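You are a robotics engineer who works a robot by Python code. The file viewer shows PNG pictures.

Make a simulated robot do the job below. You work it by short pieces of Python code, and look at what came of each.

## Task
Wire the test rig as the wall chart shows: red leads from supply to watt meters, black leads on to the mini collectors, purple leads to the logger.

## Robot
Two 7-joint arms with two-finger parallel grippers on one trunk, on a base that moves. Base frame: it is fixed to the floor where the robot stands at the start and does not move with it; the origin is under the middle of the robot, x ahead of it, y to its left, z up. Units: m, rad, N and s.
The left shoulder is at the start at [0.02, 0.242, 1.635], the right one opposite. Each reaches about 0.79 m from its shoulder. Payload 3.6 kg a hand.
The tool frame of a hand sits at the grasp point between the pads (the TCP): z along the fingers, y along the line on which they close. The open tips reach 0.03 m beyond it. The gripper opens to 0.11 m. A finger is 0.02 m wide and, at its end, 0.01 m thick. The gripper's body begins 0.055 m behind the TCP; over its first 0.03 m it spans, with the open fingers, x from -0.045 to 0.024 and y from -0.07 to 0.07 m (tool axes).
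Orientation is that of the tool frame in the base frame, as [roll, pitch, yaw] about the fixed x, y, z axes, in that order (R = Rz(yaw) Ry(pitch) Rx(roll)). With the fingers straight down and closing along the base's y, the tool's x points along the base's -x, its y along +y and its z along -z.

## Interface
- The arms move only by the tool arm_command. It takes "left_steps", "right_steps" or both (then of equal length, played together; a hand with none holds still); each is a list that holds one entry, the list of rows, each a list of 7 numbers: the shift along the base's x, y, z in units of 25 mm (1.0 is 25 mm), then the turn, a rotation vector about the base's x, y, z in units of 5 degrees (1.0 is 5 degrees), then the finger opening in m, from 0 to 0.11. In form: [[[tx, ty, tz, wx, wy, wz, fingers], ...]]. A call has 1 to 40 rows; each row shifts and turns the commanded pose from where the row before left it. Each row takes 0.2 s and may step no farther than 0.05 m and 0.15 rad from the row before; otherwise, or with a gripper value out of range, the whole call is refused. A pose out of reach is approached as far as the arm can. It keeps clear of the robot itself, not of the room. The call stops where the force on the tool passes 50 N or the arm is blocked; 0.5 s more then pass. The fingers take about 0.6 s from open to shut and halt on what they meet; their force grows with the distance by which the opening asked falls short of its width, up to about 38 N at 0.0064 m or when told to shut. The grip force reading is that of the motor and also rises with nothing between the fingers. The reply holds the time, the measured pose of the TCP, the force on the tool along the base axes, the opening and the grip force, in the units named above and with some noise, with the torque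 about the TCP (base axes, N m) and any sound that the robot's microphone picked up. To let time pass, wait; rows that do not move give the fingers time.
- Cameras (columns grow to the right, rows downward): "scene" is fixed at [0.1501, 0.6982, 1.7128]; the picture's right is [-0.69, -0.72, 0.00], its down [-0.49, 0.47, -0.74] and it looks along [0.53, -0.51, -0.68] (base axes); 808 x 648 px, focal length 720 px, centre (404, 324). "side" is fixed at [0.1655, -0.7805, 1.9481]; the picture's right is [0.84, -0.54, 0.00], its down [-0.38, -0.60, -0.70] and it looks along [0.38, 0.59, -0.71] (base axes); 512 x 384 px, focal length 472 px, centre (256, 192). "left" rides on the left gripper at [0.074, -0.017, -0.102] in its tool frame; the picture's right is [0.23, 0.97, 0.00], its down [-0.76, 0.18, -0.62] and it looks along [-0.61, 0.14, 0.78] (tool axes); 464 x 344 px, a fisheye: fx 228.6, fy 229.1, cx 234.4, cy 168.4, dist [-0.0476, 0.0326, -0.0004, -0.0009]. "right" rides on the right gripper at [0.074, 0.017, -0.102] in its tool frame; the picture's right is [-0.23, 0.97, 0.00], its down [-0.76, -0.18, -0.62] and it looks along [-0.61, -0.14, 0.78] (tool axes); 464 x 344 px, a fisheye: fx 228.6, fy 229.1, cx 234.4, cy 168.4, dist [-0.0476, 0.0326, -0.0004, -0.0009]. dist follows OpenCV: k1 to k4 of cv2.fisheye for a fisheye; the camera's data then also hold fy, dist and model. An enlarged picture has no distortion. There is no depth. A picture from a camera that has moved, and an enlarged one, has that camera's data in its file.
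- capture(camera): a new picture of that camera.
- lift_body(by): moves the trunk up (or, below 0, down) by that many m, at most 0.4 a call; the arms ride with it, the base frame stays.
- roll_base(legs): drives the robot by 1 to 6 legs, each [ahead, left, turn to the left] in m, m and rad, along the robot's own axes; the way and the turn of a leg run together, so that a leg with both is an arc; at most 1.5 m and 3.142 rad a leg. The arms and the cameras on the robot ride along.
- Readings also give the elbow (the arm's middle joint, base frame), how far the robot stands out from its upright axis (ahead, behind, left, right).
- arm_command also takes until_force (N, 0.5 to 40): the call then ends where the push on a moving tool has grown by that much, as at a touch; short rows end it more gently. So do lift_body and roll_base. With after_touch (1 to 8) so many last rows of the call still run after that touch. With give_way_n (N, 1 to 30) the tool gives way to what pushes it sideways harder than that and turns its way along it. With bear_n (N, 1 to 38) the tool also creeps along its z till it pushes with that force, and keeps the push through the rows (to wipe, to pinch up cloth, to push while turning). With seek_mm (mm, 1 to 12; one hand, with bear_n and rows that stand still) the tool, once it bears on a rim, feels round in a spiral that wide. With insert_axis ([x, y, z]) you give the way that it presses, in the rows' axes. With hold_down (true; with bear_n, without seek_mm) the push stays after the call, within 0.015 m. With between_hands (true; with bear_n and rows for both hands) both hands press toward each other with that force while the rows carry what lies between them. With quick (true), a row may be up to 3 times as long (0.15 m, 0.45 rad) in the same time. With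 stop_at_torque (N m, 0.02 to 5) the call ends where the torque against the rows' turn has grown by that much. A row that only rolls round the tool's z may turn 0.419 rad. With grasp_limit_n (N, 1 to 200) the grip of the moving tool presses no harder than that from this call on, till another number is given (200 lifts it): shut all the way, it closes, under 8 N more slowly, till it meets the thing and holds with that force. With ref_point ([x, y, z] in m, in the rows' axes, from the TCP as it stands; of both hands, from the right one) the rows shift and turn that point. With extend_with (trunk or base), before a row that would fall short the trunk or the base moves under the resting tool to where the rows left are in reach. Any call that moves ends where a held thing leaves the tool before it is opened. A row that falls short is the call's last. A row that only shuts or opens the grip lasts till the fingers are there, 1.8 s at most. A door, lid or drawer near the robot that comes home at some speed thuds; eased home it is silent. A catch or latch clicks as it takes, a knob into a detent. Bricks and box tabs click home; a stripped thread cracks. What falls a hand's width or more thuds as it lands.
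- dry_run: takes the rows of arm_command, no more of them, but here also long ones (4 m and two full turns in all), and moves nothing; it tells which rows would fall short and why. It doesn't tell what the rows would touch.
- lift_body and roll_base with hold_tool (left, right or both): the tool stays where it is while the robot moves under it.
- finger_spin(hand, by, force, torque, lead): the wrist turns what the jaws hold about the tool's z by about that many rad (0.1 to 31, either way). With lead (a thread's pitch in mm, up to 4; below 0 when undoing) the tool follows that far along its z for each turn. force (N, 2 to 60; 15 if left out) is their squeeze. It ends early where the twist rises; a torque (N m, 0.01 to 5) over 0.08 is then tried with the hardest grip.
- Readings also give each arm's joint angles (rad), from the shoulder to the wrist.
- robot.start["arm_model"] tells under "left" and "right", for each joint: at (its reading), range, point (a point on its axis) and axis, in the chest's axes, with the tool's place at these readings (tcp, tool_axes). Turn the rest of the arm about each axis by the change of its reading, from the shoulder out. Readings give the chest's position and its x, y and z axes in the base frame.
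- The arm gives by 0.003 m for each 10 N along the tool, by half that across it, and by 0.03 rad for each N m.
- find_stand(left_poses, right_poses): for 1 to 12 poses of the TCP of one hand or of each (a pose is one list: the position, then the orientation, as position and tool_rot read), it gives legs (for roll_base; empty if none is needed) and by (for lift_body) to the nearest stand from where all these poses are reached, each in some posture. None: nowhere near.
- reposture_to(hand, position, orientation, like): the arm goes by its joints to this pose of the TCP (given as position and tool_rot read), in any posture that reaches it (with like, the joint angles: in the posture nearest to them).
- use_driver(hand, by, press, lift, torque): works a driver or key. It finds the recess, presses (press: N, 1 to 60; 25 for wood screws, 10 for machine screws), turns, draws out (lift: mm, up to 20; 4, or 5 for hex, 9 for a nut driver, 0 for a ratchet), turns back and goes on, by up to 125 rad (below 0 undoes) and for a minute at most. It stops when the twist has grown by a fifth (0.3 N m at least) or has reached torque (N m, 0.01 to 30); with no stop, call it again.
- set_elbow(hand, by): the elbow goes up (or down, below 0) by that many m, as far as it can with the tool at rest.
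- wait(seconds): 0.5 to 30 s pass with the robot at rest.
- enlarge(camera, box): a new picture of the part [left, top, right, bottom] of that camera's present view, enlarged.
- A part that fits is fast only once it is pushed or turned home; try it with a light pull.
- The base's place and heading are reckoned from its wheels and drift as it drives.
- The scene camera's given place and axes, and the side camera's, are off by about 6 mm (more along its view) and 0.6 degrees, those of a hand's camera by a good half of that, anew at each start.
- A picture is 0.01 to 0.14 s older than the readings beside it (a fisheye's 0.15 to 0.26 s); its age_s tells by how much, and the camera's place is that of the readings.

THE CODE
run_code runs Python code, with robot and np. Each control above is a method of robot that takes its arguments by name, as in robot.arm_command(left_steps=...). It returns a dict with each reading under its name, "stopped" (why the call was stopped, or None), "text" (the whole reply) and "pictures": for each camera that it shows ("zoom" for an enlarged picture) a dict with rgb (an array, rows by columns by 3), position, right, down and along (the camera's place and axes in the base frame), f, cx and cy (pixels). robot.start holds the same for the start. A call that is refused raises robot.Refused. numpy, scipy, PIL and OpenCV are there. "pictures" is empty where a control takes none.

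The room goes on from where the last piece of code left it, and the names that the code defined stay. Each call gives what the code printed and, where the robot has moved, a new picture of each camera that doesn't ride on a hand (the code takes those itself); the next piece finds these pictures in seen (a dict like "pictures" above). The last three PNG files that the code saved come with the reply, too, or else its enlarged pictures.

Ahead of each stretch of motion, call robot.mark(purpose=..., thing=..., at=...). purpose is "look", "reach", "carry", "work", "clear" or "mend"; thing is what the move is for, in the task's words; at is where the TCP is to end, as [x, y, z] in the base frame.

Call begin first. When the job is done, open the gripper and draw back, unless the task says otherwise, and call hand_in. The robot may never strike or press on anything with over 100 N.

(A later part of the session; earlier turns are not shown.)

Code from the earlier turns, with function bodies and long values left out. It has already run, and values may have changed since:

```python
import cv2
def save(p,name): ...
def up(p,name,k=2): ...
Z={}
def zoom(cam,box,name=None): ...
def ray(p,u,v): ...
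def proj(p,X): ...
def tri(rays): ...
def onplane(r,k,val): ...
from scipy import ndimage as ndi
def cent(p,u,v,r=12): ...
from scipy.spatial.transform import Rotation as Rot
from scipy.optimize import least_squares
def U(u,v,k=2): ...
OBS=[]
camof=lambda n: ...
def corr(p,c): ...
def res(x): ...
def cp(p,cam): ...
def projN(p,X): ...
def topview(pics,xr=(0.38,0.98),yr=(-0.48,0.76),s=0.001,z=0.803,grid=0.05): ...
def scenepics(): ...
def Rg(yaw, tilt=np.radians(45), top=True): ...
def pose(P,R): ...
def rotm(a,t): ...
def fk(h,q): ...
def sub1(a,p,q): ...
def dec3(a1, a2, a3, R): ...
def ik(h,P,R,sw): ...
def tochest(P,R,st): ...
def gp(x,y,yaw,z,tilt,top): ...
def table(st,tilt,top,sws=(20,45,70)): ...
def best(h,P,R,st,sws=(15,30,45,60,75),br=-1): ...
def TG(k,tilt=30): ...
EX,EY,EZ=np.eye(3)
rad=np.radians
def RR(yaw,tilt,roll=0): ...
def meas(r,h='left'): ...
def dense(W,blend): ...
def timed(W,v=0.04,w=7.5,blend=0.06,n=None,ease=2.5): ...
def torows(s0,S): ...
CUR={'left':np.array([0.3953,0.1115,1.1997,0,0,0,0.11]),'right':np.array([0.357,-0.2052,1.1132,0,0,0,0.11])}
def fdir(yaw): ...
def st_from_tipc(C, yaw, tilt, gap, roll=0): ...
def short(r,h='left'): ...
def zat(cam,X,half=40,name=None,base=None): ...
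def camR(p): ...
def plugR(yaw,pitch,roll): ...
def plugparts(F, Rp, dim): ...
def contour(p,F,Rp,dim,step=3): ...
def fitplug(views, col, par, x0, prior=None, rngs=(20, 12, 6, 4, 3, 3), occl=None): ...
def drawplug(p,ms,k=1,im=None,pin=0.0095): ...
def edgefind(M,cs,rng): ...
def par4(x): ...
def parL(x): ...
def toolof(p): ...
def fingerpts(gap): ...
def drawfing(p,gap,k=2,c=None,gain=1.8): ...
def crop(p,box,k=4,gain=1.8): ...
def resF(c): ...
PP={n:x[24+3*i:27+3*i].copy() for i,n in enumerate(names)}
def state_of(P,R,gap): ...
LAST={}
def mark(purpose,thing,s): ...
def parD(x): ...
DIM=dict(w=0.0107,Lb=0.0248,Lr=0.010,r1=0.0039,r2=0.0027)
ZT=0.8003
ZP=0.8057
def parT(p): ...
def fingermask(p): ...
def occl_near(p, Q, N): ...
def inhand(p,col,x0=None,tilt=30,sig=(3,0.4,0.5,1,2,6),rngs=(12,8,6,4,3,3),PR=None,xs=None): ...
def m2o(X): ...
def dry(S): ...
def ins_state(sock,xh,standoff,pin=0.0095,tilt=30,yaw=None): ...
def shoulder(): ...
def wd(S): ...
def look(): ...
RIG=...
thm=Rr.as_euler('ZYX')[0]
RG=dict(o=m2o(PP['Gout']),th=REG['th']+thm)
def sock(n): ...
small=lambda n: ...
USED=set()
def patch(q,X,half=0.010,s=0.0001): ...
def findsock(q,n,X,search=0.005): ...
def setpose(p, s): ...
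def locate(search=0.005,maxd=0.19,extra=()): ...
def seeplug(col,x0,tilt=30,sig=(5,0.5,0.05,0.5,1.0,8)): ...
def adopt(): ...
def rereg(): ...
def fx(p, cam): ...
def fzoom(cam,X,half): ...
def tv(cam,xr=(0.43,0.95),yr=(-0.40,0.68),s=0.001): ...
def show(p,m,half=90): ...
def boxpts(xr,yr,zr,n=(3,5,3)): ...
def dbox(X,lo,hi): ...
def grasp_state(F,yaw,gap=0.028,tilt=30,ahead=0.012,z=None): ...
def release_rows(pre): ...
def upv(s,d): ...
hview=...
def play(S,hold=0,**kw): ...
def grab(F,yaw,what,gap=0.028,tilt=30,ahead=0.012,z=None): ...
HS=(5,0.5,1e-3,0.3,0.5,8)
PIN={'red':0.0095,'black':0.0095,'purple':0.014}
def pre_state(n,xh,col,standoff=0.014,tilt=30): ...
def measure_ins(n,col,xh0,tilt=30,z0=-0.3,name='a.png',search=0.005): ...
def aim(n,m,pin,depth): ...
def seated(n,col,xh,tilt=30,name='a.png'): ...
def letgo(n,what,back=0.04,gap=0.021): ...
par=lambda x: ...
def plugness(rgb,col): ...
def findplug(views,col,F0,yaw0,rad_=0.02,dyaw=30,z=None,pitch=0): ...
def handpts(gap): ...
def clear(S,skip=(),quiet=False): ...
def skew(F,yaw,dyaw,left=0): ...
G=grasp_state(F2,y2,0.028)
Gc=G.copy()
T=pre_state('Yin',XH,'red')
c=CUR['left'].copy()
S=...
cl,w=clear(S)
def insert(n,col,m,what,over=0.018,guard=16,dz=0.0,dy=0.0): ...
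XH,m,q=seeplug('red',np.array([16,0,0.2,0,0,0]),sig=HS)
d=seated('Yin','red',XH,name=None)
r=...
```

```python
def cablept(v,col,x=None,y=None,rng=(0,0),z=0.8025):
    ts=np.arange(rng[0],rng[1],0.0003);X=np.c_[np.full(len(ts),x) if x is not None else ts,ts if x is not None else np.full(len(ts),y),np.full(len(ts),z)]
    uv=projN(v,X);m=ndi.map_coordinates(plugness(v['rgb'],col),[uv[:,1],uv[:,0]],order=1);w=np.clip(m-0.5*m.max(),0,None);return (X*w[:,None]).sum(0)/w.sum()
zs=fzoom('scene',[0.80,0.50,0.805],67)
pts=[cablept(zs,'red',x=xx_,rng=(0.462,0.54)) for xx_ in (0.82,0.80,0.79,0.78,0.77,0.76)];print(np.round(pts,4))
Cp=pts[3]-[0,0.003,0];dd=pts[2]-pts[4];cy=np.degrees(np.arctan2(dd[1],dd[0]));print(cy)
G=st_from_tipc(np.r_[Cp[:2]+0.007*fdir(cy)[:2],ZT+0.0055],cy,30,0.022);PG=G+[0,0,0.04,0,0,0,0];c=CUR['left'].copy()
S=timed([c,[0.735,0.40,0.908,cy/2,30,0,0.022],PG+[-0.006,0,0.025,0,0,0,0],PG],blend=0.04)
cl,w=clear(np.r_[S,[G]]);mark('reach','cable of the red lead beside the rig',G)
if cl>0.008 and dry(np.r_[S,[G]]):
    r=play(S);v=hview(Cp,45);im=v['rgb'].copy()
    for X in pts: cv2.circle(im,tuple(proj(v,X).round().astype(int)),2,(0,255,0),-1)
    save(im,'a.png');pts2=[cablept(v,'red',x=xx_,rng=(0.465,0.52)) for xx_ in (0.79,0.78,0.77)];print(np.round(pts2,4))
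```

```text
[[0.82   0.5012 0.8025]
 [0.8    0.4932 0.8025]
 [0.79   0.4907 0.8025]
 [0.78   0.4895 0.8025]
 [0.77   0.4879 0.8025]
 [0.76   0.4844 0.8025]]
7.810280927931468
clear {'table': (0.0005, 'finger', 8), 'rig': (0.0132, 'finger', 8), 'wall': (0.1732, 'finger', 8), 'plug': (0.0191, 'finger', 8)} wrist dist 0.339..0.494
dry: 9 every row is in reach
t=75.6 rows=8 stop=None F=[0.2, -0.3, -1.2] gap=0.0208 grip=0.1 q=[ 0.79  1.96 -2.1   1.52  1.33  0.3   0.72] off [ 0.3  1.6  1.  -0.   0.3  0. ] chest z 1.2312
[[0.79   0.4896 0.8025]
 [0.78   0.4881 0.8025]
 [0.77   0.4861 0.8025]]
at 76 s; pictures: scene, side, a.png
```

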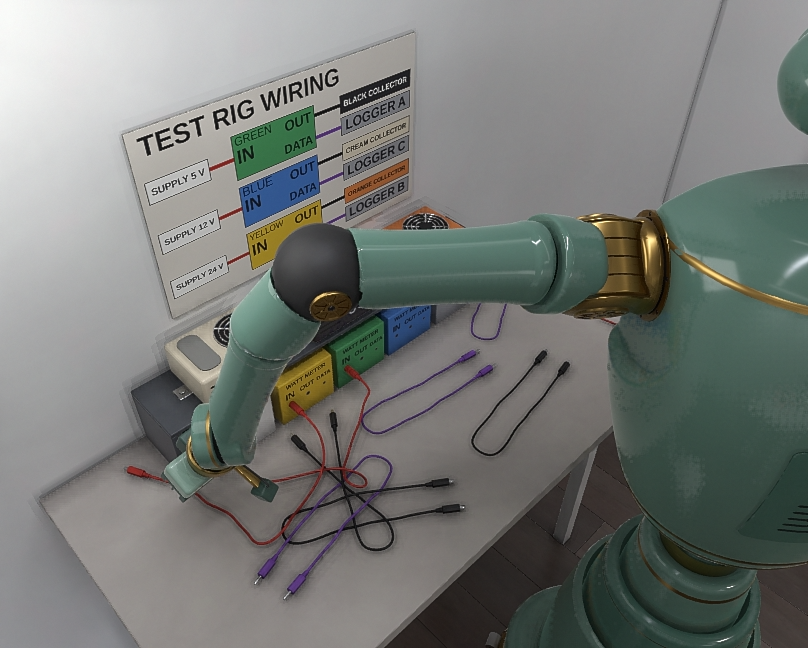

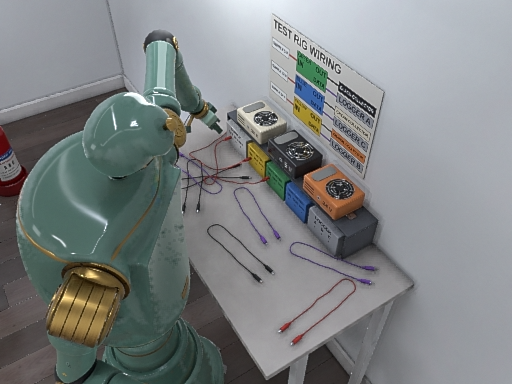

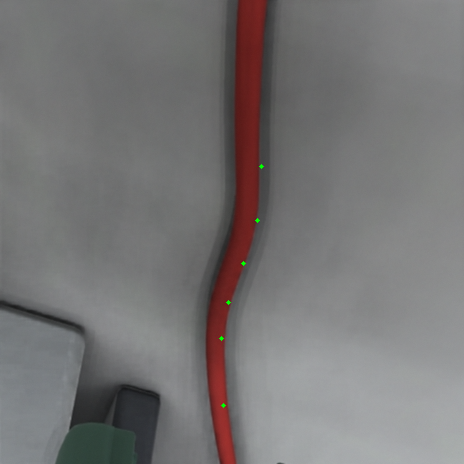

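```python
Cp=pts2[1];G=st_from_tipc(np.r_[Cp[:2]+0.007*fdir(cy)[:2],ZT+0.0052],cy,30,0.020);Gc=G.copy();Gc[6]=0.001
mark('reach','cable of the red lead beside the rig',G)
r=play(list(timed([CUR['left'],G],v=0.018,ease=2))+[G,Gc])
E=Gc+[-0.09,0.088,0.003,-28,0,0,0];c=CUR['left'].copy()
if r['left_finger_gap']>0.002:
    S=timed([c,c+[-0.006,0.02,0.010,-6,0,0,0],E+[0.012,-0.006,0.008,0,0,0,0],E],v=0.02,blend=0.02);mark('carry','red lead, its plug out from beside the rig',E)
    if dry(S):
        r=play(S);Eo=CUR['left'].copy();Eo[6]=0.026;mark('clear','cable of the red lead',Eo+[0,0,0.04,0,0,0,0])
        r=play([Eo]+list(timed([Eo,Eo+[0.01,-0.003,0.045,0,0,0,0]],v=0.025,ease=1.5)))
save(tv('scene',yr=(0.25,0.68),xr=(0.55,0.95)),'a.png');up(LAST['p'],'b.png',1.5)
```

```text
t=77.6 rows=7 stop=None F=[-0.6, -1.0, 1.1] gap=0.0025 grip=37.7 q=[ 0.86  1.82 -2.25  1.41  1.43  0.39  0.64] off [ 0.1 -0.9 -0.1  0.  -0.  -0.3] chest z 1.2313
dry: 10 every row is in reach
t=80.0 rows=10 stop=None F=[0.5, 0.1, -0.7] gap=0.0025 grip=38.3 q=[-0.04  1.35 -2.39  0.82  1.32  1.54  0.39] off [-1.3  1.4 -0.2 -0.   0.1  0.1] chest z 1.2363
t=81.7 rows=5 stop=None F=[1.0, 0.4, 0.6] gap=0.0258 grip=0.0 q=[ 0.06  1.54 -2.35  0.99  1.16  1.5   0.38] off [ 0.8 -1.4  1.   0.   0.1  0.1] chest z 1.2362
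at 82 s; pictures: scene, side, a.png, b.png
```

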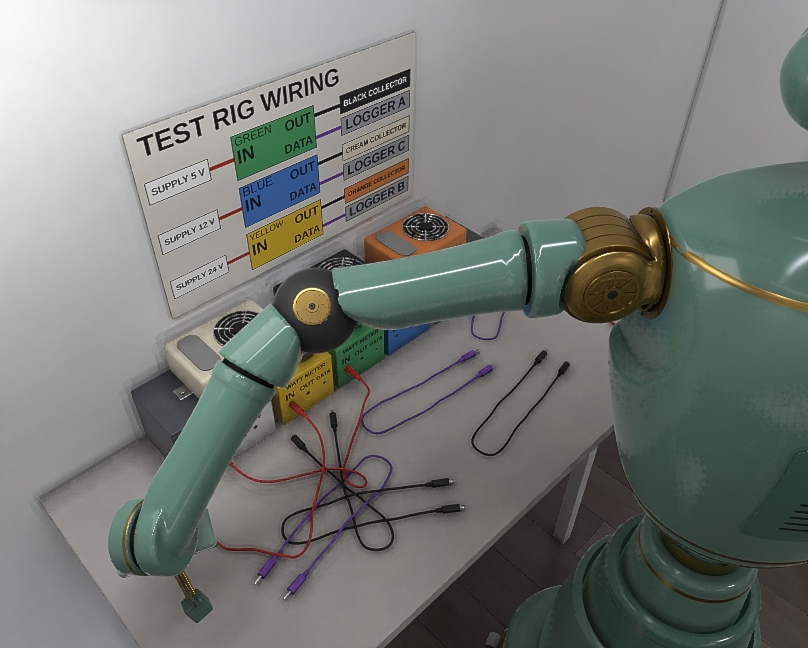

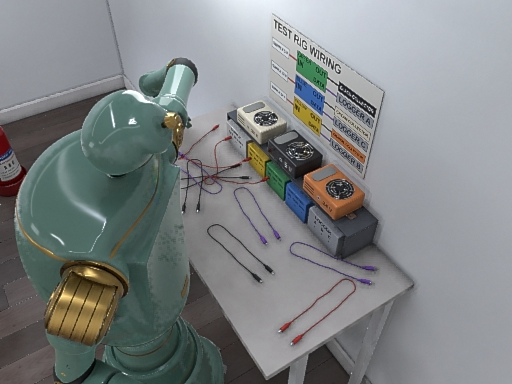

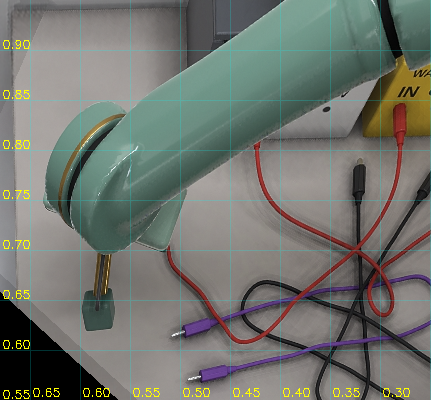

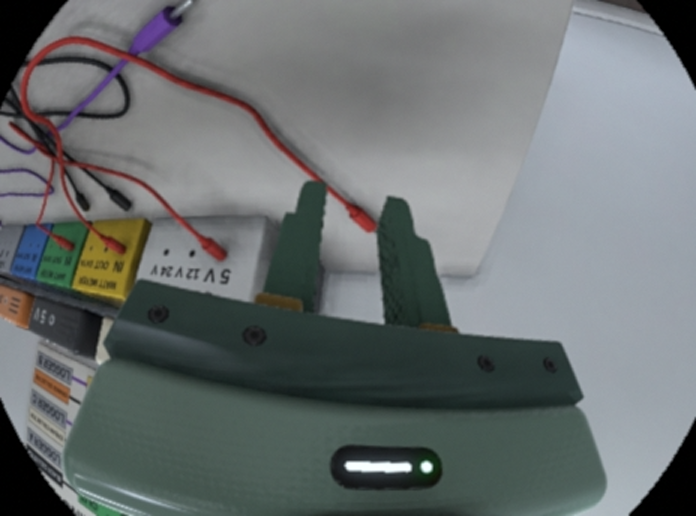

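```python
qb=cp(setpose(LAST['p'],CUR['left']),'left');F0=onplane(ray(qb,*U(374,228,1.5)),2,ZP);E0=onplane(ray(qb,*U(348,208,1.5)),2,ZP);y0=np.degrees(np.arctan2(*(F0-E0)[[1,0]]));print(F0,y0)
v=hview(F0,30);vsd=fzoom('side',F0,43);xa,ma=findplug([v,vsd],'red',F0,y0,rad_=0.015,dyaw=24);save(np.hstack([show(v,ma),show(vsd,ma)]),'a.png')
for dy_ in (0,-5,-10): clear([grasp_state(*skew(ma[0],xa[2],dy_),0.026)])
```

```text
[0.82070135 0.56124494 0.8057    ] 27.327575506922066
plug [819.1 559.4  22.   24. ] (160, 164, 0.36) coarse 0.52 [819.7 559.2  21.3]
clear {'table': (0.0005, 'finger', 0), 'rig': (0.0135, 'palm', 0), 'wall': (0.1455, 'finger', 0), 'plug': (0.0463, 'palm', 0)} wrist dist 0.539..0.539
clear {'table': (0.0005, 'finger', 0), 'rig': (0.0185, 'palm', 0), 'wall': (0.147, 'finger', 0), 'plug': (0.0501, 'palm', 0)} wrist dist 0.544..0.544
clear {'table': (0.0005, 'finger', 0), 'rig': (0.0235, 'palm', 0), 'wall': (0.1487, 'finger', 0), 'plug': (0.0549, 'palm', 0)} wrist dist 0.549..0.549
at 82 s; pictures: a.png
```

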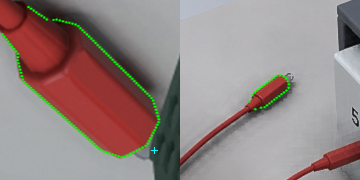

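```python
G=grasp_state(ma[0],xa[2],0.026);PG=G+[0,0,0.035,0,0,0,0];c=CUR['left'].copy()
S=timed([c,PG+[-0.03,0,0.012,-8,0,0,0],PG],blend=0.04);cl,w=clear(np.r_[S,[G]]);mark('reach','red lead plug',G)
if cl>0.008 and dry(np.r_[S,[G]]):
    r=play(S);v=hview(ma[0]-0.014*ma[1][:,0]);xa2,ma2=findplug([v],'red',ma[0],xa[2],rad_=0.012,dyaw=12);im1=drawplug(v,ma2);save(im1,'a.png')
    cl,w=clear([grasp_state(ma2[0],xa2[2],0.026)])
    if cl>0.008 and np.linalg.norm(ma2[0]-ma[0])<0.006:
        r=grab(ma2[0],xa2[2],'red lead plug',gap=0.026);XH,m,q=seeplug('red',np.array([12,0,0,0,0,0]),sig=HS);save(np.hstack([im1,drawplug(q,m)]),'a.png')
```

```text
clear {'table': (0.0005, 'finger', 9), 'rig': (0.0135, 'palm', 9), 'wall': (0.1455, 'finger', 8), 'plug': (0.0463, 'palm', 9)} wrist dist 0.517..0.554
dry: 10 every row is in reach
t=84.0 rows=9 stop=None F=[-0.7, -0.3, 0.3] gap=0.0258 grip=0.1 q=[ 0.22  1.75 -1.82  1.23  1.32  0.46  1.17] off [-0.1 -1.7 -2.1  0.1 -0.1 -0.3] chest z 1.2363
plug [820.9 560.6  22.3 -14. ] (152, 154, 0.74) coarse 0.51 [821.1 560.4  22. ]
clear {'table': (0.0005, 'finger', 0), 'rig': (0.0119, 'palm', 0), 'wall': (0.1436, 'finger', 0), 'plug': (0.047, 'palm', 0)} wrist dist 0.540..0.540
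t=85.8 rows=6 stop=None F=[0.1, -0.3, 2.1] gap=0.0103 grip=37.8 q=[ 0.21  1.64 -1.84  1.12  1.36  0.46  1.16] off [ 0.2 -1.1 -0.8 -0.2 -0.1  0. ] chest z 1.2363
in hand [ 13.57   0.3    0.    -0.13   3.   -19.93] (119, 179, 0.53)
at 86 s; pictures: scene, side, a.png
```

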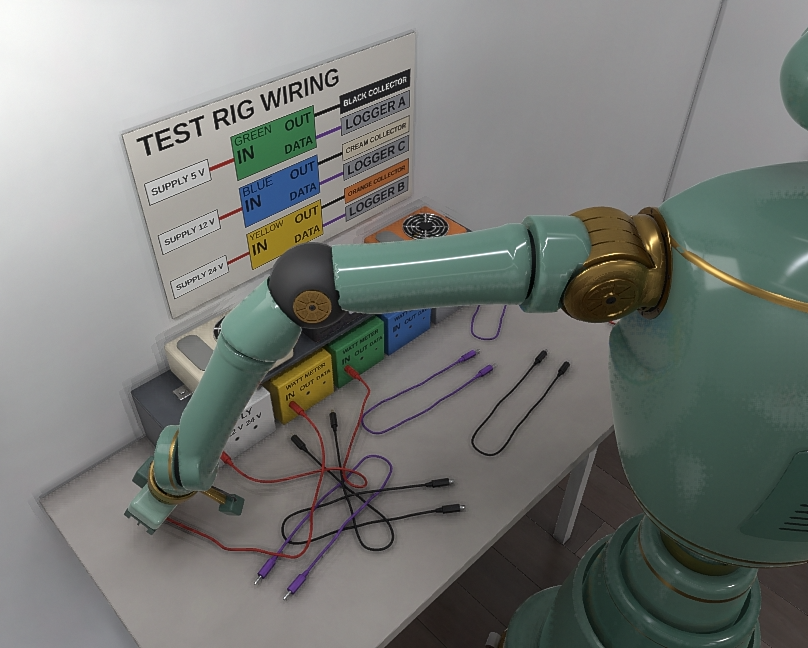

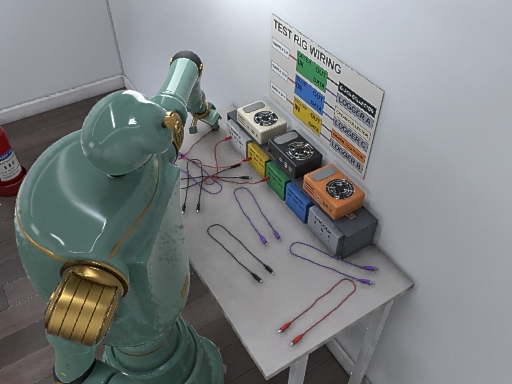

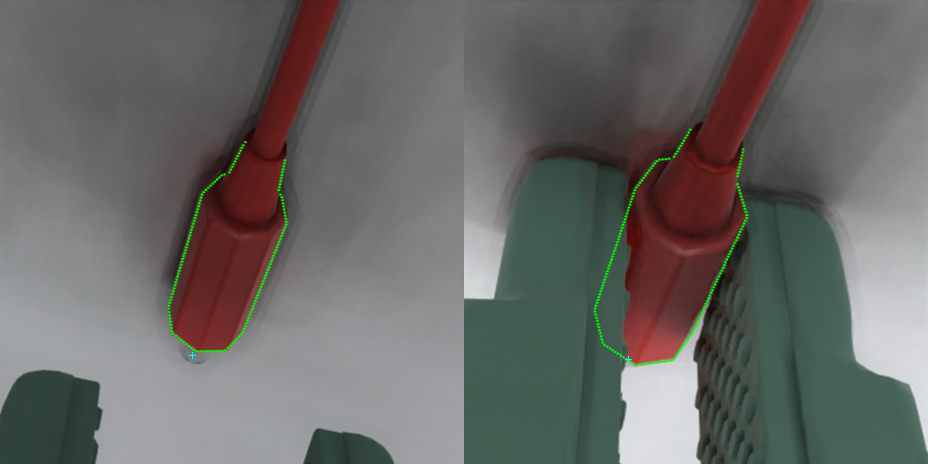

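```python
def measure_ins(n,col,xh0,tilt=30,z0=0.1,name='a.png',search=0.005,sig=None):
    locate(search=search);x0=np.array([xh0[0],0,z0,0,0,xh0[5]]);xf,mf,_=seeplug(col,x0,tilt=tilt,sig=(5,.5,3,.3,.5,8));xh,m,q=seeplug(col,x0,tilt=tilt,sig=sig or HS)
    d=LAST['mv'](sock(n))-(m[0]+PIN[col]*m[1][:,0]);print('socket - tip mm',(1e3*rotm(EZ,-RG['th'])@d).round(2))
    save(np.hstack([drawplug(q,m,pin=PIN[col]),cv2.resize(LAST['p']['rgb'],(626,464),interpolation=cv2.INTER_CUBIC)]),name);return xh,m
def seated(n,col,xh,tilt=30,name=None,sig=None):
    keep=CUR['left'].copy();CUR['left']=LAST['meas'].copy()
    locate(search=0.004);xf,m,q=seeplug(col,np.array([xh[0],0,xh[2],0,0,xh[5]]),tilt=tilt,sig=sig or HS)
    d=1e3*rotm(EZ,-RG['th'])@(LAST['mv'](sock(n))-m[0]);print('socket - plug front mm',d.round(2));CUR['left']=keep
    if name: save(drawplug(q,m,pin=PIN[col]),name)
    return d
XH[2]=0.6;T=pre_state('S24',XH,'red');c=CUR['left'].copy()
S=timed([c,c+[-0.012,0.006,0.075,-6,0,0,0],[0.68,0.47,0.945,5,27,0,0],[0.655,0.375,0.90,1,30,0,0],T+[-0.04,0,0.006,0,0,0,0],T],blend=0.06,v=0.035)
cl,w=clear(S);mark('carry','red lead plug to supply 24 V',T)
if cl>0.008 and w>0.25 and dry(S):
    r=play(S);XH,m=measure_ins('S24','red',XH,z0=0.6)
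```

```text
clear {'table': (0.0071, 'finger', 0), 'rig': (0.0134, 'palm', 0), 'wall': (0.1476, 'finger', 0), 'plug': (0.0442, 'finger', 13)} wrist dist 0.347..0.538
dry: 14 every row is in reach
t=89.2 rows=14 stop=None F=[0.1, 0.4, -0.4] gap=0.0103 grip=38.1 q=[ 0.26  1.93 -1.64  1.91  2.18  0.51 -0.22] off [-1.2  0.8  0.3 -0.  -0.  -0. ] chest z 1.2352
rig shift mm/deg [ 1.15 -1.27  1.07  0.1   0.   -0.02] from ['Yout', 'Ydata'] res(0.1mm) max 0.1
in hand [ 10.84  -0.46   1.34  -0.73   1.92 -24.47] (116, 181, 0.51)
in hand [ 12.23   0.07   0.6   -0.14   2.43 -20.85] (112, 180, 0.48)
socket - tip mm [16.9  -1.62  0.55]
at 89 s; pictures: scene, side, a.png
```

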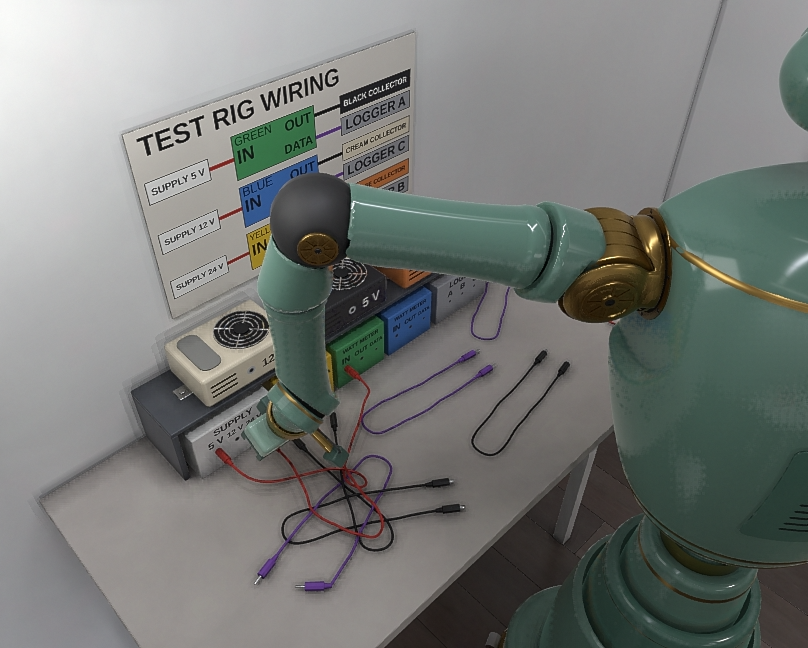

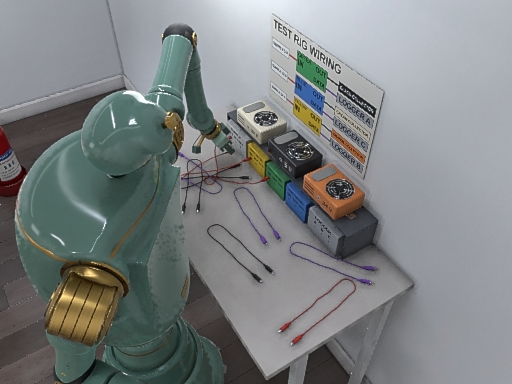

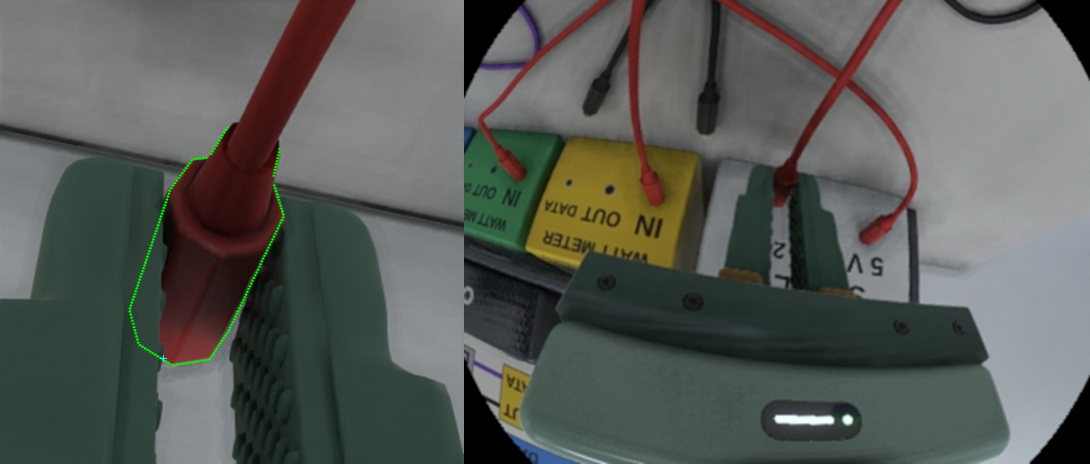

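```python
SREF=0.0002
def ortho(n,yy,zz):
    # rig face around socket n, from the start pictures of the scene camera
    pn={'S':'sc1','Y':'sc1','G':'sc2','B':'sc2','L':'sc3'}.get(n[0]) or {'Ccream':'sc1','Cblack':'sc2','Corange':'sc3'}[n]
    if n=='Ydata': pn='sc2'
    q=cp(Z[pn],'scene');Rz=rotm(EZ,thm)
    ob=[o for o in OBS if o[0]==n and o[1]=='scene'][0];o,d=ray(cp(ob[2],'scene'),*ob[3]);X=o+d*((PP[n]-o)@Rz[:,0])/(d@Rz[:,0])
    A=X+yy[None,:,None]*Rz[:,1]*1.002+zz[:,None,None]*EZ*1.002;uv=projN(q,A).astype(np.float32)
    return cv2.remap(q['rgb'],uv[...,0],uv[...,1],cv2.INTER_CUBIC)
yy=np.arange(0.017,-0.017,-SREF);zz=np.arange(0.046,-0.006,-SREF)
row=np.hstack([ortho(n,yy,zz) for n in list(RIG)[:15]]);save(np.vstack([row[:,:1530],np.pad(row[:,1530:],((0,0),(0,1530-row[:,1530:].shape[1]),(0,0)))]),'a.png')
yy=np.arange(0.06,-0.07,-SREF*1.5);zz=np.arange(0.02,-0.02,-SREF*1.5);save(np.hstack([ortho(n,yy,zz) for n in list(RIG)[15:]]),'b.png')
```

```text
at 89 s; pictures: a.png, b.png
```

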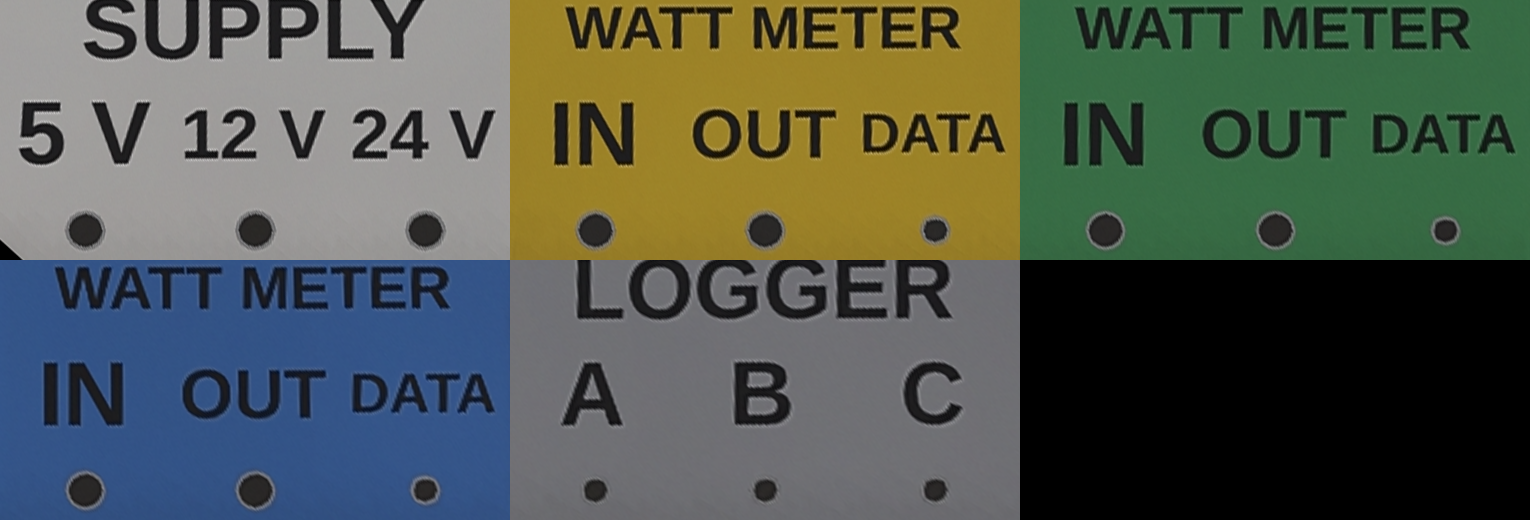

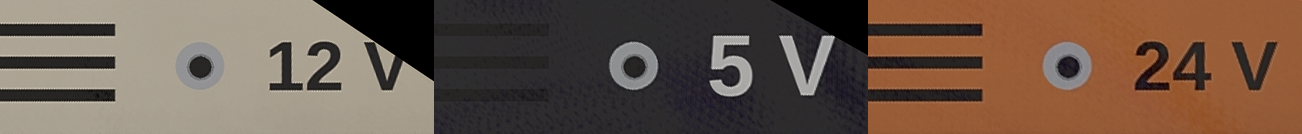

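```python
LM={}
def mklm(n,y,z,hy=0.008,hz=0.008):
    yy=np.arange(y+hy,y-hy-1e-6,-SREF);zz=np.arange(z+hz,z-hz-1e-6,-SREF);LM['%s%+.0f%+.0f'%(n,y*1e3,z*1e3)]=(n,np.array([0,y,z]),ortho(n,yy,zz).astype(np.float32).mean(2),hy,hz)
for n in list(RIG)[:15]:
    if n[0]=='L': mklm(n,0,0.019)
    elif n.endswith('in'): mklm(n,0,0.019,0.010)
    else: mklm(n,0.007,0.019);mklm(n,-0.007,0.019)
for n in ('Ccream','Corange'): mklm(n,-0.031,0,0.012,0.009);mklm(n,0.028,0,0.008,0.013)
mklm('Cblack',-0.029,0,0.009,0.011);mklm('Corange',-0.055,0,0.009,0.009);mklm('Cblack',-0.05,-0.004,0.008,0.008)
def lmpos(k):
    n,off=LM[k][:2];return sock(n)+rotm(EZ,RG['th'])@off
def findlm(q,k,search):
    n,off,T_,hy,hz=LM[k];X=lmpos(k);Rz=rotm(EZ,RG['th']);m=int(search/SREF)
    gy=(np.arange(T_.shape[1]+2*m)-m)*-SREF+hy;gz=(np.arange(T_.shape[0]+2*m)-m)*-SREF+hz
    uv=projN(q,X+gy[None,:,None]*Rz[:,1]+gz[:,None,None]*EZ).astype(np.float32);im=cv2.remap(q['rgb'],uv[...,0],uv[...,1],cv2.INTER_CUBIC,borderMode=cv2.BORDER_REPLICATE).astype(np.float32).mean(2)
    sc=cv2.matchTemplate(ndi.gaussian_filter(im,1),ndi.gaussian_filter(T_,1.2),cv2.TM_CCOEFF_NORMED);i,j=np.unravel_index(np.argmax(sc),sc.shape)
    if i in(0,sc.shape[0]-1) or j in(0,sc.shape[1]-1): return None,0
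    pk=lambda a,b,c:0.5*(a-c)/(a-2*b+c)
    di=i+pk(*sc[i-1:i+2,j])-m;dj=j+pk(*sc[i,j-1:j+2])-m
    return proj(q,X-dj*SREF*Rz[:,1]-di*SREF*EZ),sc[i,j]
LBIAS=np.zeros(3)
def locate(search=0.005,maxd=0.20,verbose=False):
    s=CUR['left'];base=setpose(LAST['p'],s);qb=cp(base,'left');obs=[];Cc=s[:3]
    def vis(X):
        uv=proj(qb,X);return 22<uv[0]<442 and 12<uv[1]<330 and not(uv[1]>186+(uv[0]-95)*0.14-4 and 68<uv[0]<392) and np.hypot(uv[0]-234,uv[1]-168)<235
    for n in RIG:
        X=sock(n)
        if abs(X[1]-Cc[1])>maxd: continue
        ks=[k for k in LM if LM[k][0]==n and vis(lmpos(k))];so=n not in USED and vis(X)
        if not ks and not so: continue
        q=cp(setpose(zat('left',X+(0.011*EZ if n[0]!='C' else -0.012*EY),38 if n[0]!='C' else 70,None,base),s),'left')
        if so:
            c,fr,im,rr=findsock(q,n,X,search)
            if fr>0.7: obs.append((n,q,c,X,0.0001))
        for k in ks:
            c,sc=findlm(q,k,search)
            if sc>0.88: obs.append((k,q,c,lmpos(k)+LBIAS,0.0002))
    piv=s[:3]+0.04*RR(*s[3:6])[:,2];piv[0]=sock('Gout')[0]
    mv=lambda x,X:Rot.from_rotvec(np.radians(x[3:])).apply(X-piv)+piv+x[:3]/1e3
    def f(x): return np.r_[np.concatenate([(proj(q,mv(x,X))-c)/(q['f']/0.2*sg) for n,q,c,X,sg in obs]),x[:3]/5,x[3:]/np.array([0.4,0.2,0.4])]
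    so=least_squares(f,np.zeros(6),loss='soft_l1');x=so.x
    sd=np.sqrt(np.diag(np.linalg.inv(so.jac.T@so.jac)))
    print('rig shift mm/deg',x.round(2),'sd',sd[:3].round(2),'sockets',[o[0] for o in obs if o[0] in RIG],'labels',sum(o[0] in LM for o in obs),'res max %.1f'%np.abs(so.fun[:-6]).max())
    if verbose:
        for n,q,c,X,sg in obs: print('  ',n,(1e3*(onplane(ray(q,*c),0,mv(x,X)[0])-mv(x,X)))[1:].round(2))
    LAST['mv']=lambda X:mv(x,X);LAST['rigx']=x;LAST['obs']=obs
    return x
locate(verbose=True);XH,m,q=seeplug('red',np.array([12,0,0.6,0,0,-21]),sig=HS);print((1e3*rotm(EZ,-RG['th'])@(LAST['mv'](sock('S24'))-(m[0]+0.0095*m[1][:,0]))).round(2))
```

```text
rig shift mm/deg [ 1.95 -1.67  0.48  0.03 -0.09 -0.09] sd [0.2  0.08 0.1 ] sockets ['Yout', 'Ydata'] labels 8 res max 2.2
   S5+7+19 [-0.   -0.01]
   S5-7+19 [ 0.03 -0.03]
   Yin+0+19 [ 0.02 -0.09]
   Yout [0.1 0.2]
   Yout+7+19 [ 0.01 -0.03]
   Yout-7+19 [-0.02 -0.05]
   Ydata [-0.05  0.13]
   Ydata+7+19 [-0.09 -0.19]
   Ydata-7+19 [-0.1 -0.2]
   Gin+0+19 [-0.01 -0.14]
in hand [ 12.22   0.07   0.6   -0.12   2.4  -20.65] (109, 180, 0.46)
[17.69 -2.03 -0.04]
at 89 s; pictures: 300_zoom.png, 301_zoom.png, 302_zoom.png
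```

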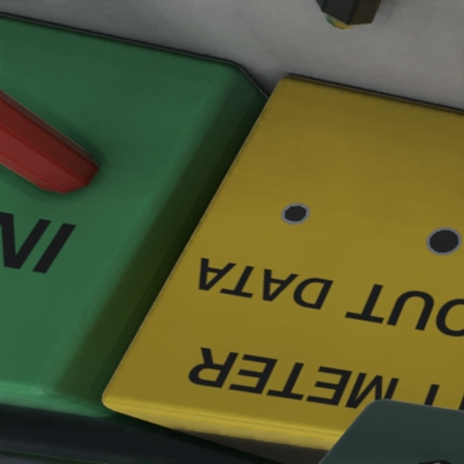

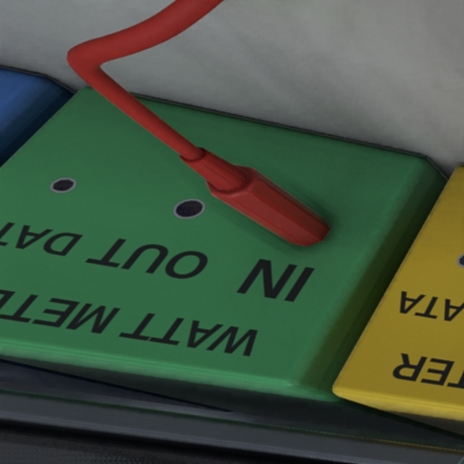

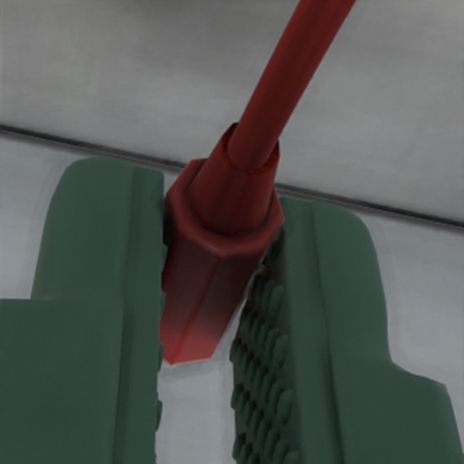

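```python
LBIAS=np.array([0,0,-0.00027]);locate()
r=insert('S24','red',m,'red lead plug into supply 24 V');d=seated('S24','red',XH)
if 'snap' in r['text'] and abs(d[0])<1.8:
    r=letgo('S24','red lead plug in supply 24 V')
    vsd=fzoom('side',[0.57,-0.31,0.805],43);xa,ma=findplug([vsd],'red',np.array([0.555,-0.295,ZP]),-170,rad_=0.012,dyaw=12)
    up(LAST['p'],'a.png',1.5)
```

```text
rig shift mm/deg [ 1.92 -1.62  0.72  0.05 -0.03 -0.12] sd [0.19 0.09 0.1 ] sockets ['Yout', 'Ydata'] labels 8 res max 1.0
t=93.0 rows=20 stop=stopped in row 16 (left hand): the force on the tool changed by as much as was asked; the commanded pose now lies on the row's line, as far along as the tool got F=[-5.8, 1.1, 1.1] gap=0.0103 grip=37.8 q=[ 0.23  1.92 -1.54  1.83  2.27  0.39 -0.21] off [-18.4   0.8   0.    0.1  -0.6   0.2] chest z 1.2354
  >> heard: snap
   resynced
short of home mm [ 0.4 -1.1 -0.6]
rig shift mm/deg [ 0.49 -0.61  0.64  0.03 -0.03 -0.14] sd [0.18 0.08 0.09] sockets ['S12', 'Yout', 'Ydata'] labels 7 res max 2.2
in hand [ 12.19   0.1    0.6   -0.08   2.37 -20.81] (114, 180, 0.45)
socket - plug front mm [-0.69 -0.25  0.  ]
t=95.0 rows=7 stop=None F=[0.3, 0.5, 0.4] gap=0.0213 grip=0.1 q=[ 0.24  2.05 -1.6   1.99  2.2   0.46 -0.19] off [-3.1 -1.1  0.2  0.2  0.7  0.1] chest z 1.2359
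plug [ 557.7 -298.3 -170.4  -20.9] (50, 54, 0.13) coarse 0.51 [ 556. -299. -170.]
at 95 s; pictures: scene, side, a.png
```

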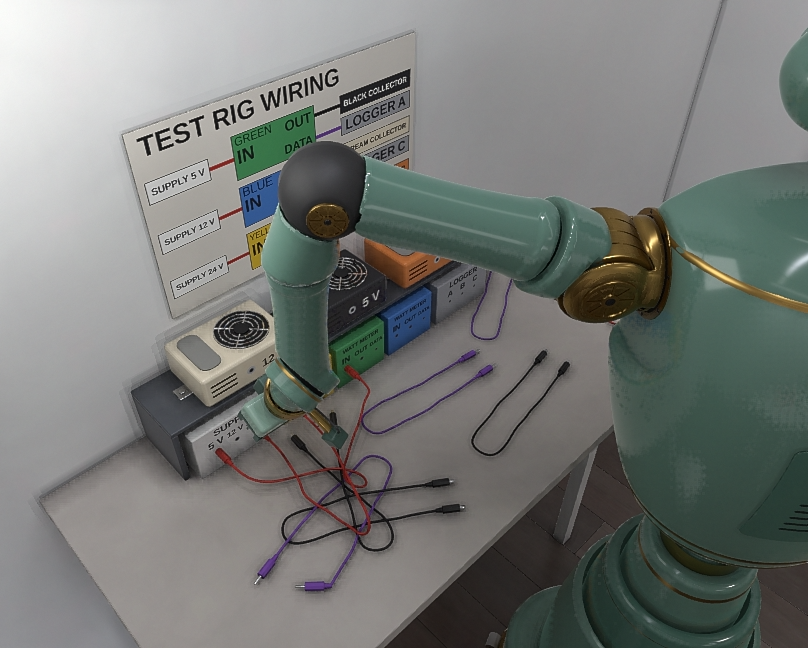

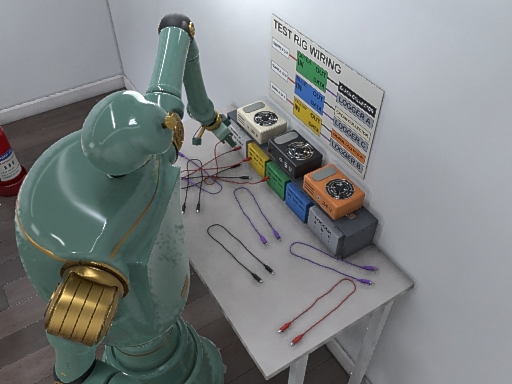

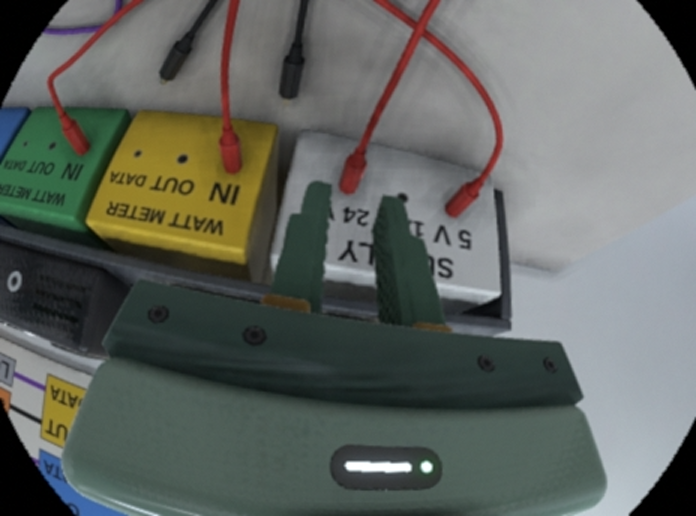

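```python
def letgo(n,what,back=0.04,gap=0.021):
    Fv=np.array(LAST['r']['left_wrist_force']);c=CUR['left'].copy();nrm=LAST['nrm']
    pre=np.clip(-(Fv@nrm)*0.0004,0,0.008)
    if LAST['r']['stopped']: c[:3]+=nrm*pre*0.4;CUR['left']=c.copy()
    a=c.copy();a[:3]-=nrm*pre;b=a.copy();b[6]=gap;w1=upv(b,back);mark('clear',what,w1);USED.add(n)
    return play([a]+([a] if pre>0.004 else [])+[b]+list(timed([b,w1],v=0.02,ease=1.5)))
COL=lambda n:'purple' if small(n) else 'black' if n.endswith('out') or n[0]=='C' else 'red'
def check(ns,loc=True):
    if loc: locate()
    ims=[]
    for n in ns:
        X=LAST['mv'](sock(n));th=np.degrees(RG['th']);v=hview(X-0.015*fdir(th),26)
        par=lambda x:(X-x[0]/1e3*fdir(th),plugR(th+x[1],x[2],x[3]),DIM)
        x,info,s=fitplug([v],COL(n),par,np.zeros(4),prior=lambda x:x/np.array([5,1,1,20]),rngs=(14,10,6,4,3),occl=occl_near);print('  ',n,'out by mm / yaw / pitch / roll',x.round(1),info)
        ims.append(cv2.resize(drawplug(v,par(x),pin=0),(300,300),interpolation=cv2.INTER_AREA))
    return np.hstack(ims)
save(check(['S5','S24','Yin']),'a.png')
F0=np.array([0.556,-0.296,ZP]);G=grasp_state(F0,-170.3,0.028);PG=G+[0,0,0.045,0,0,0,0];c=CUR['left'].copy()
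S=timed([c,[0.745,0.18,0.915,-20,22,0,0.028],[0.71,-0.05,0.925,-80,24,0,0.028],PG+[0.02,0.04,0.03,10,0,0,0],PG],blend=0.09)
cl,w=clear(S);ok=dry(np.r_[S,[G]])
if cl>0.008 and ok:
    mark('reach','red lead plug',G);r=play(S);v=hview(F0-0.014*fdir(-170));xa2,ma2=findplug([v],'red',F0,-170,rad_=0.012,dyaw=9);save(drawplug(v,ma2),'b.png')
```

```text
rig shift mm/deg [ 0.92 -0.78  1.2  -0.03  0.05 -0.1 ] sd [0.21 0.09 0.13] sockets ['S12', 'Yout', 'Ydata'] labels 9 res max 1.7
   S5 out by mm / yaw / pitch / roll [-0.4 -2.3  2.2  7. ] (198, 198, 0.35)
   S24 out by mm / yaw / pitch / roll [ -0.6  -0.3   2.9 -16.3] (193, 193, 0.88)
   Yin out by mm / yaw / pitch / roll [-0.9  0.9  2.6  1.7] (197, 197, 0.66)
clear {'table': (0.0455, 'finger', 26), 'rig': (0.0266, 'finger', 0), 'wall': (0.1866, 'finger', 0), 'plug': (0.0268, 'finger', 0)} wrist dist 0.272..0.485
dry: 28 left hand would fall short: row 17, 18, 19, 20, 24, 25, 26, 27, 28 (row 17: joint 2, 5 at its end (1 is at the shoulder); short by 0.01 m and 0.052 rad; another posture of the arm reaches the last pose; with extend_with the robot looks for a place from which the rows are in reach)
at 95 s; pictures: scene, side, a.png
```

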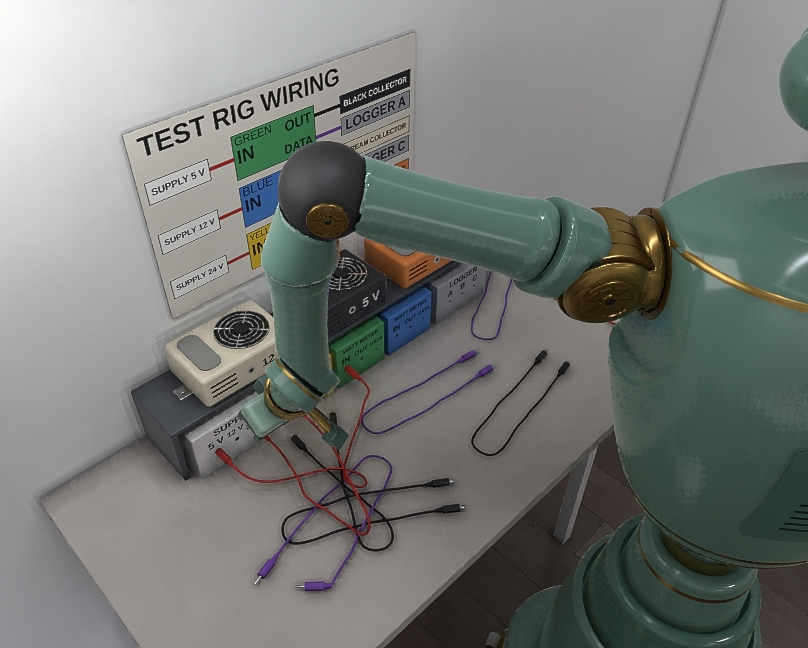

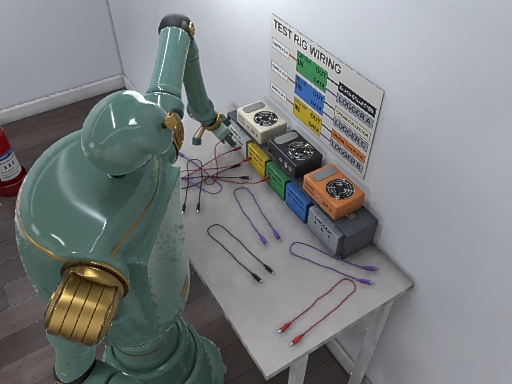

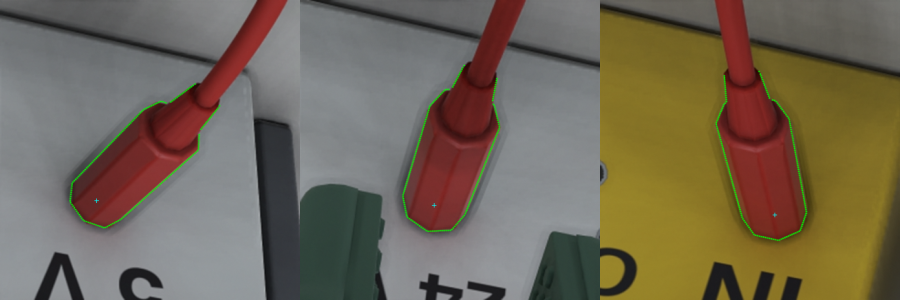

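```python
def chest():
    r=LAST['r'];Rc=np.array(r['chest axes']).T;u,s,vt=np.linalg.svd(Rc);return np.array(r['chest position']),u@vt
def fkw(q):
    o,Rc=chest();P,R,pts,_=fk('left',q);return o+Rc@P,Rc@R,o+pts@Rc.T
def ikw(s,sw):
    o,Rc=chest();return ik('left',Rc.T@(s[:3]-o),Rc.T@RR(*s[3:6]),rad(sw))
qn=np.array(LAST['r']['left_joint angles']);print(fkw(qn)[0],CUR['left'][:3])
for sw in (55,70,85):
    for q,mg,E in ikw(PG+[0,0,0.02,0,0,0,0],sw):
        if q[5]>0: continue
        Sj=np.array([state_of(*fkw(qn+(q-qn)*t)[:2],0.028) for t in np.linspace(0,1,21)]);print(sw,q.round(2),round(mg,2));clear(Sj)
        if sw==70: print(Sj[::2,:6].round(2));qT=q
save(np.zeros((8,8,3),np.uint8),'a.png')
```

```text
[0.76263342 0.3638429  0.90124115] [0.76428633 0.3642233  0.9002299 ]
55 [ 0.94  0.3  -1.06  1.51  1.98 -1.93 -0.67] 0.7
clear {'table': (-0.0714, 'finger', 8), 'rig': (0.0273, 'finger', 0), 'wall': (0.1765, 'wrist', 10), 'plug': (0.0041, 'finger', 1)} wrist dist 0.377..0.478
70 [ 1.11  0.36 -1.31  1.51  2.05 -1.67 -0.77] 0.77
clear {'table': (-0.0723, 'finger', 8), 'rig': (0.0273, 'finger', 0), 'wall': (0.175, 'wrist', 11), 'plug': (0.0048, 'finger', 1)} wrist dist 0.377..0.478
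[[ 7.6000e-01  3.6000e-01  9.0000e-01  1.4200e+00  3.0000e+01  2.0000e-01]
 [ 7.5000e-01  2.9000e-01  8.4000e-01 -1.0910e+01  2.1900e+01 -6.7800e+00]
 [ 7.3000e-01  2.1000e-01  8.0000e-01 -2.4640e+01  1.7600e+01 -1.4630e+01]
 [ 7.1000e-01  1.3000e-01  7.8000e-01 -4.0390e+01  1.7340e+01 -2.1990e+01]
 [ 6.9000e-01  5.0000e-02  7.7000e-01 -5.8620e+01  2.0930e+01 -2.7370e+01]
 [ 6.7000e-01 -2.0000e-02  7.7000e-01 -7.8860e+01  2.7180e+01 -2.9390e+01]
 [ 6.5000e-01 -9.0000e-02  7.8000e-01 -9.9520e+01  3.3690e+01 -2.7440e+01]
 [ 6.3000e-01 -1.5000e-01  8.0000e-01 -1.1898e+02  3.8050e+01 -2.2090e+01]
 [ 6.1000e-01 -2.0000e-01  8.3000e-01 -1.3682e+02  3.8980e+01 -1.4680e+01]
 [ 6.0000e-01 -2.5000e-01  8.6000e-01 -1.5364e+02  3.6230e+01 -6.8000e+00]
 [ 5.8000e-01 -2.9000e-01  9.0000e-01 -1.7030e+02  3.0000e+01  0.0000e+00]]
85 [ 1.29  0.39 -1.58  1.51  2.14 -1.44 -0.87] 0.72
clear {'table': (-0.0745, 'finger', 8), 'rig': (0.0273, 'finger', 0), 'wall': (0.1758, 'wrist', 11), 'plug': (0.006, 'finger', 1)} wrist dist 0.377..0.478
at 95 s; pictures: a.png
```

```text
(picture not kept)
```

```python
P_,R_,pts=fkw(qn);fa=pts[5]-pts[3];print('elbow',pts[3].round(3),'forearm',(pts[5]-pts[4])/np.linalg.norm(pts[5]-pts[4]),'tool',R_[:,2])
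def dryq(S):
    t=robot.dry_run(left_steps=[torows(CUR['left'],S)])['text'];return t
cands={}
for nm_,w1_,w2_ in [('a',[0.745,0.28,0.915,-5,5,0],[0.72,0.05,0.925,-50,5,0]),('b',[0.745,0.30,0.915,-5,0,0],[0.72,0.05,0.925,-50,15,0]),('c',[0.745,0.30,0.915,-5,5,12],[0.72,0.05,0.925,-50,10,10]),
                    ('d',[0.745,0.30,0.915,-5,5,-12],[0.72,0.05,0.925,-50,10,-10]),('e',[0.745,0.33,0.915,-40,15,0],[0.72,0.1,0.925,-100,25,0]),('f',[0.76,0.33,0.93,0,-10,0],[0.73,0.1,0.925,-50,5,0])]:
    S=timed([c,w1_+[0.028],w2_+[0.028],PG+[0.02,0.04,0.03,10,0,0,0],PG],blend=0.07);cl,w=clear(S,quiet=True);t=dryq(np.r_[S,[G]]);cands[nm_]=S;print(nm_,len(S),cl,round(w,3),t[:170])
save(np.zeros((8,8,3),np.uint8),'a.png')
```

```text
elbow [0.614 0.344 1.35 ] forearm [ 0.12481343 -0.02169896 -0.99194292] tool [ 0.49970794  0.01536836 -0.86605761]
a 28 0.0272 0.284 left hand would fall short: row 9, 10, 11, 12, 15, 19, 22, 26, 27, 28, 29 (row 9: joint 2, 5 at its end (1 is at the shoulder); short by 0.008 m and 0.017 rad; another po
b 29 0.027 0.271 every row is in reach
c 29 0.0271 0.26 left hand would fall short: row 8, 9, 10, 11, 21, 23, 24, 25, 26, 27, 28 (row 8: joint 2, 5 at its end (1 is at the shoulder); short by 0.02 m and 0.052 rad; another post
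d 29 0.0269 0.298 every row is in reach
e 27 0.0262 0.315 every row is in reach
f 30 0.0261 0.281 every row is in reach
at 95 s; pictures: scene, side, a.png
```

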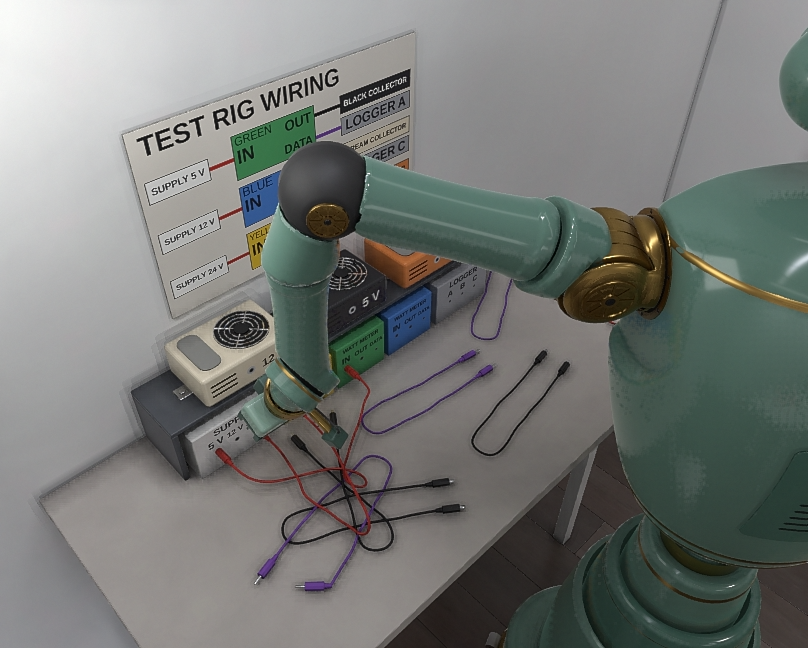

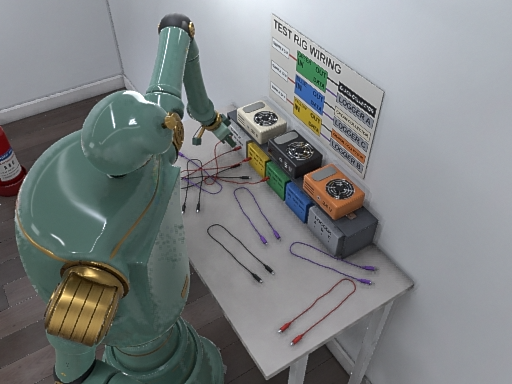

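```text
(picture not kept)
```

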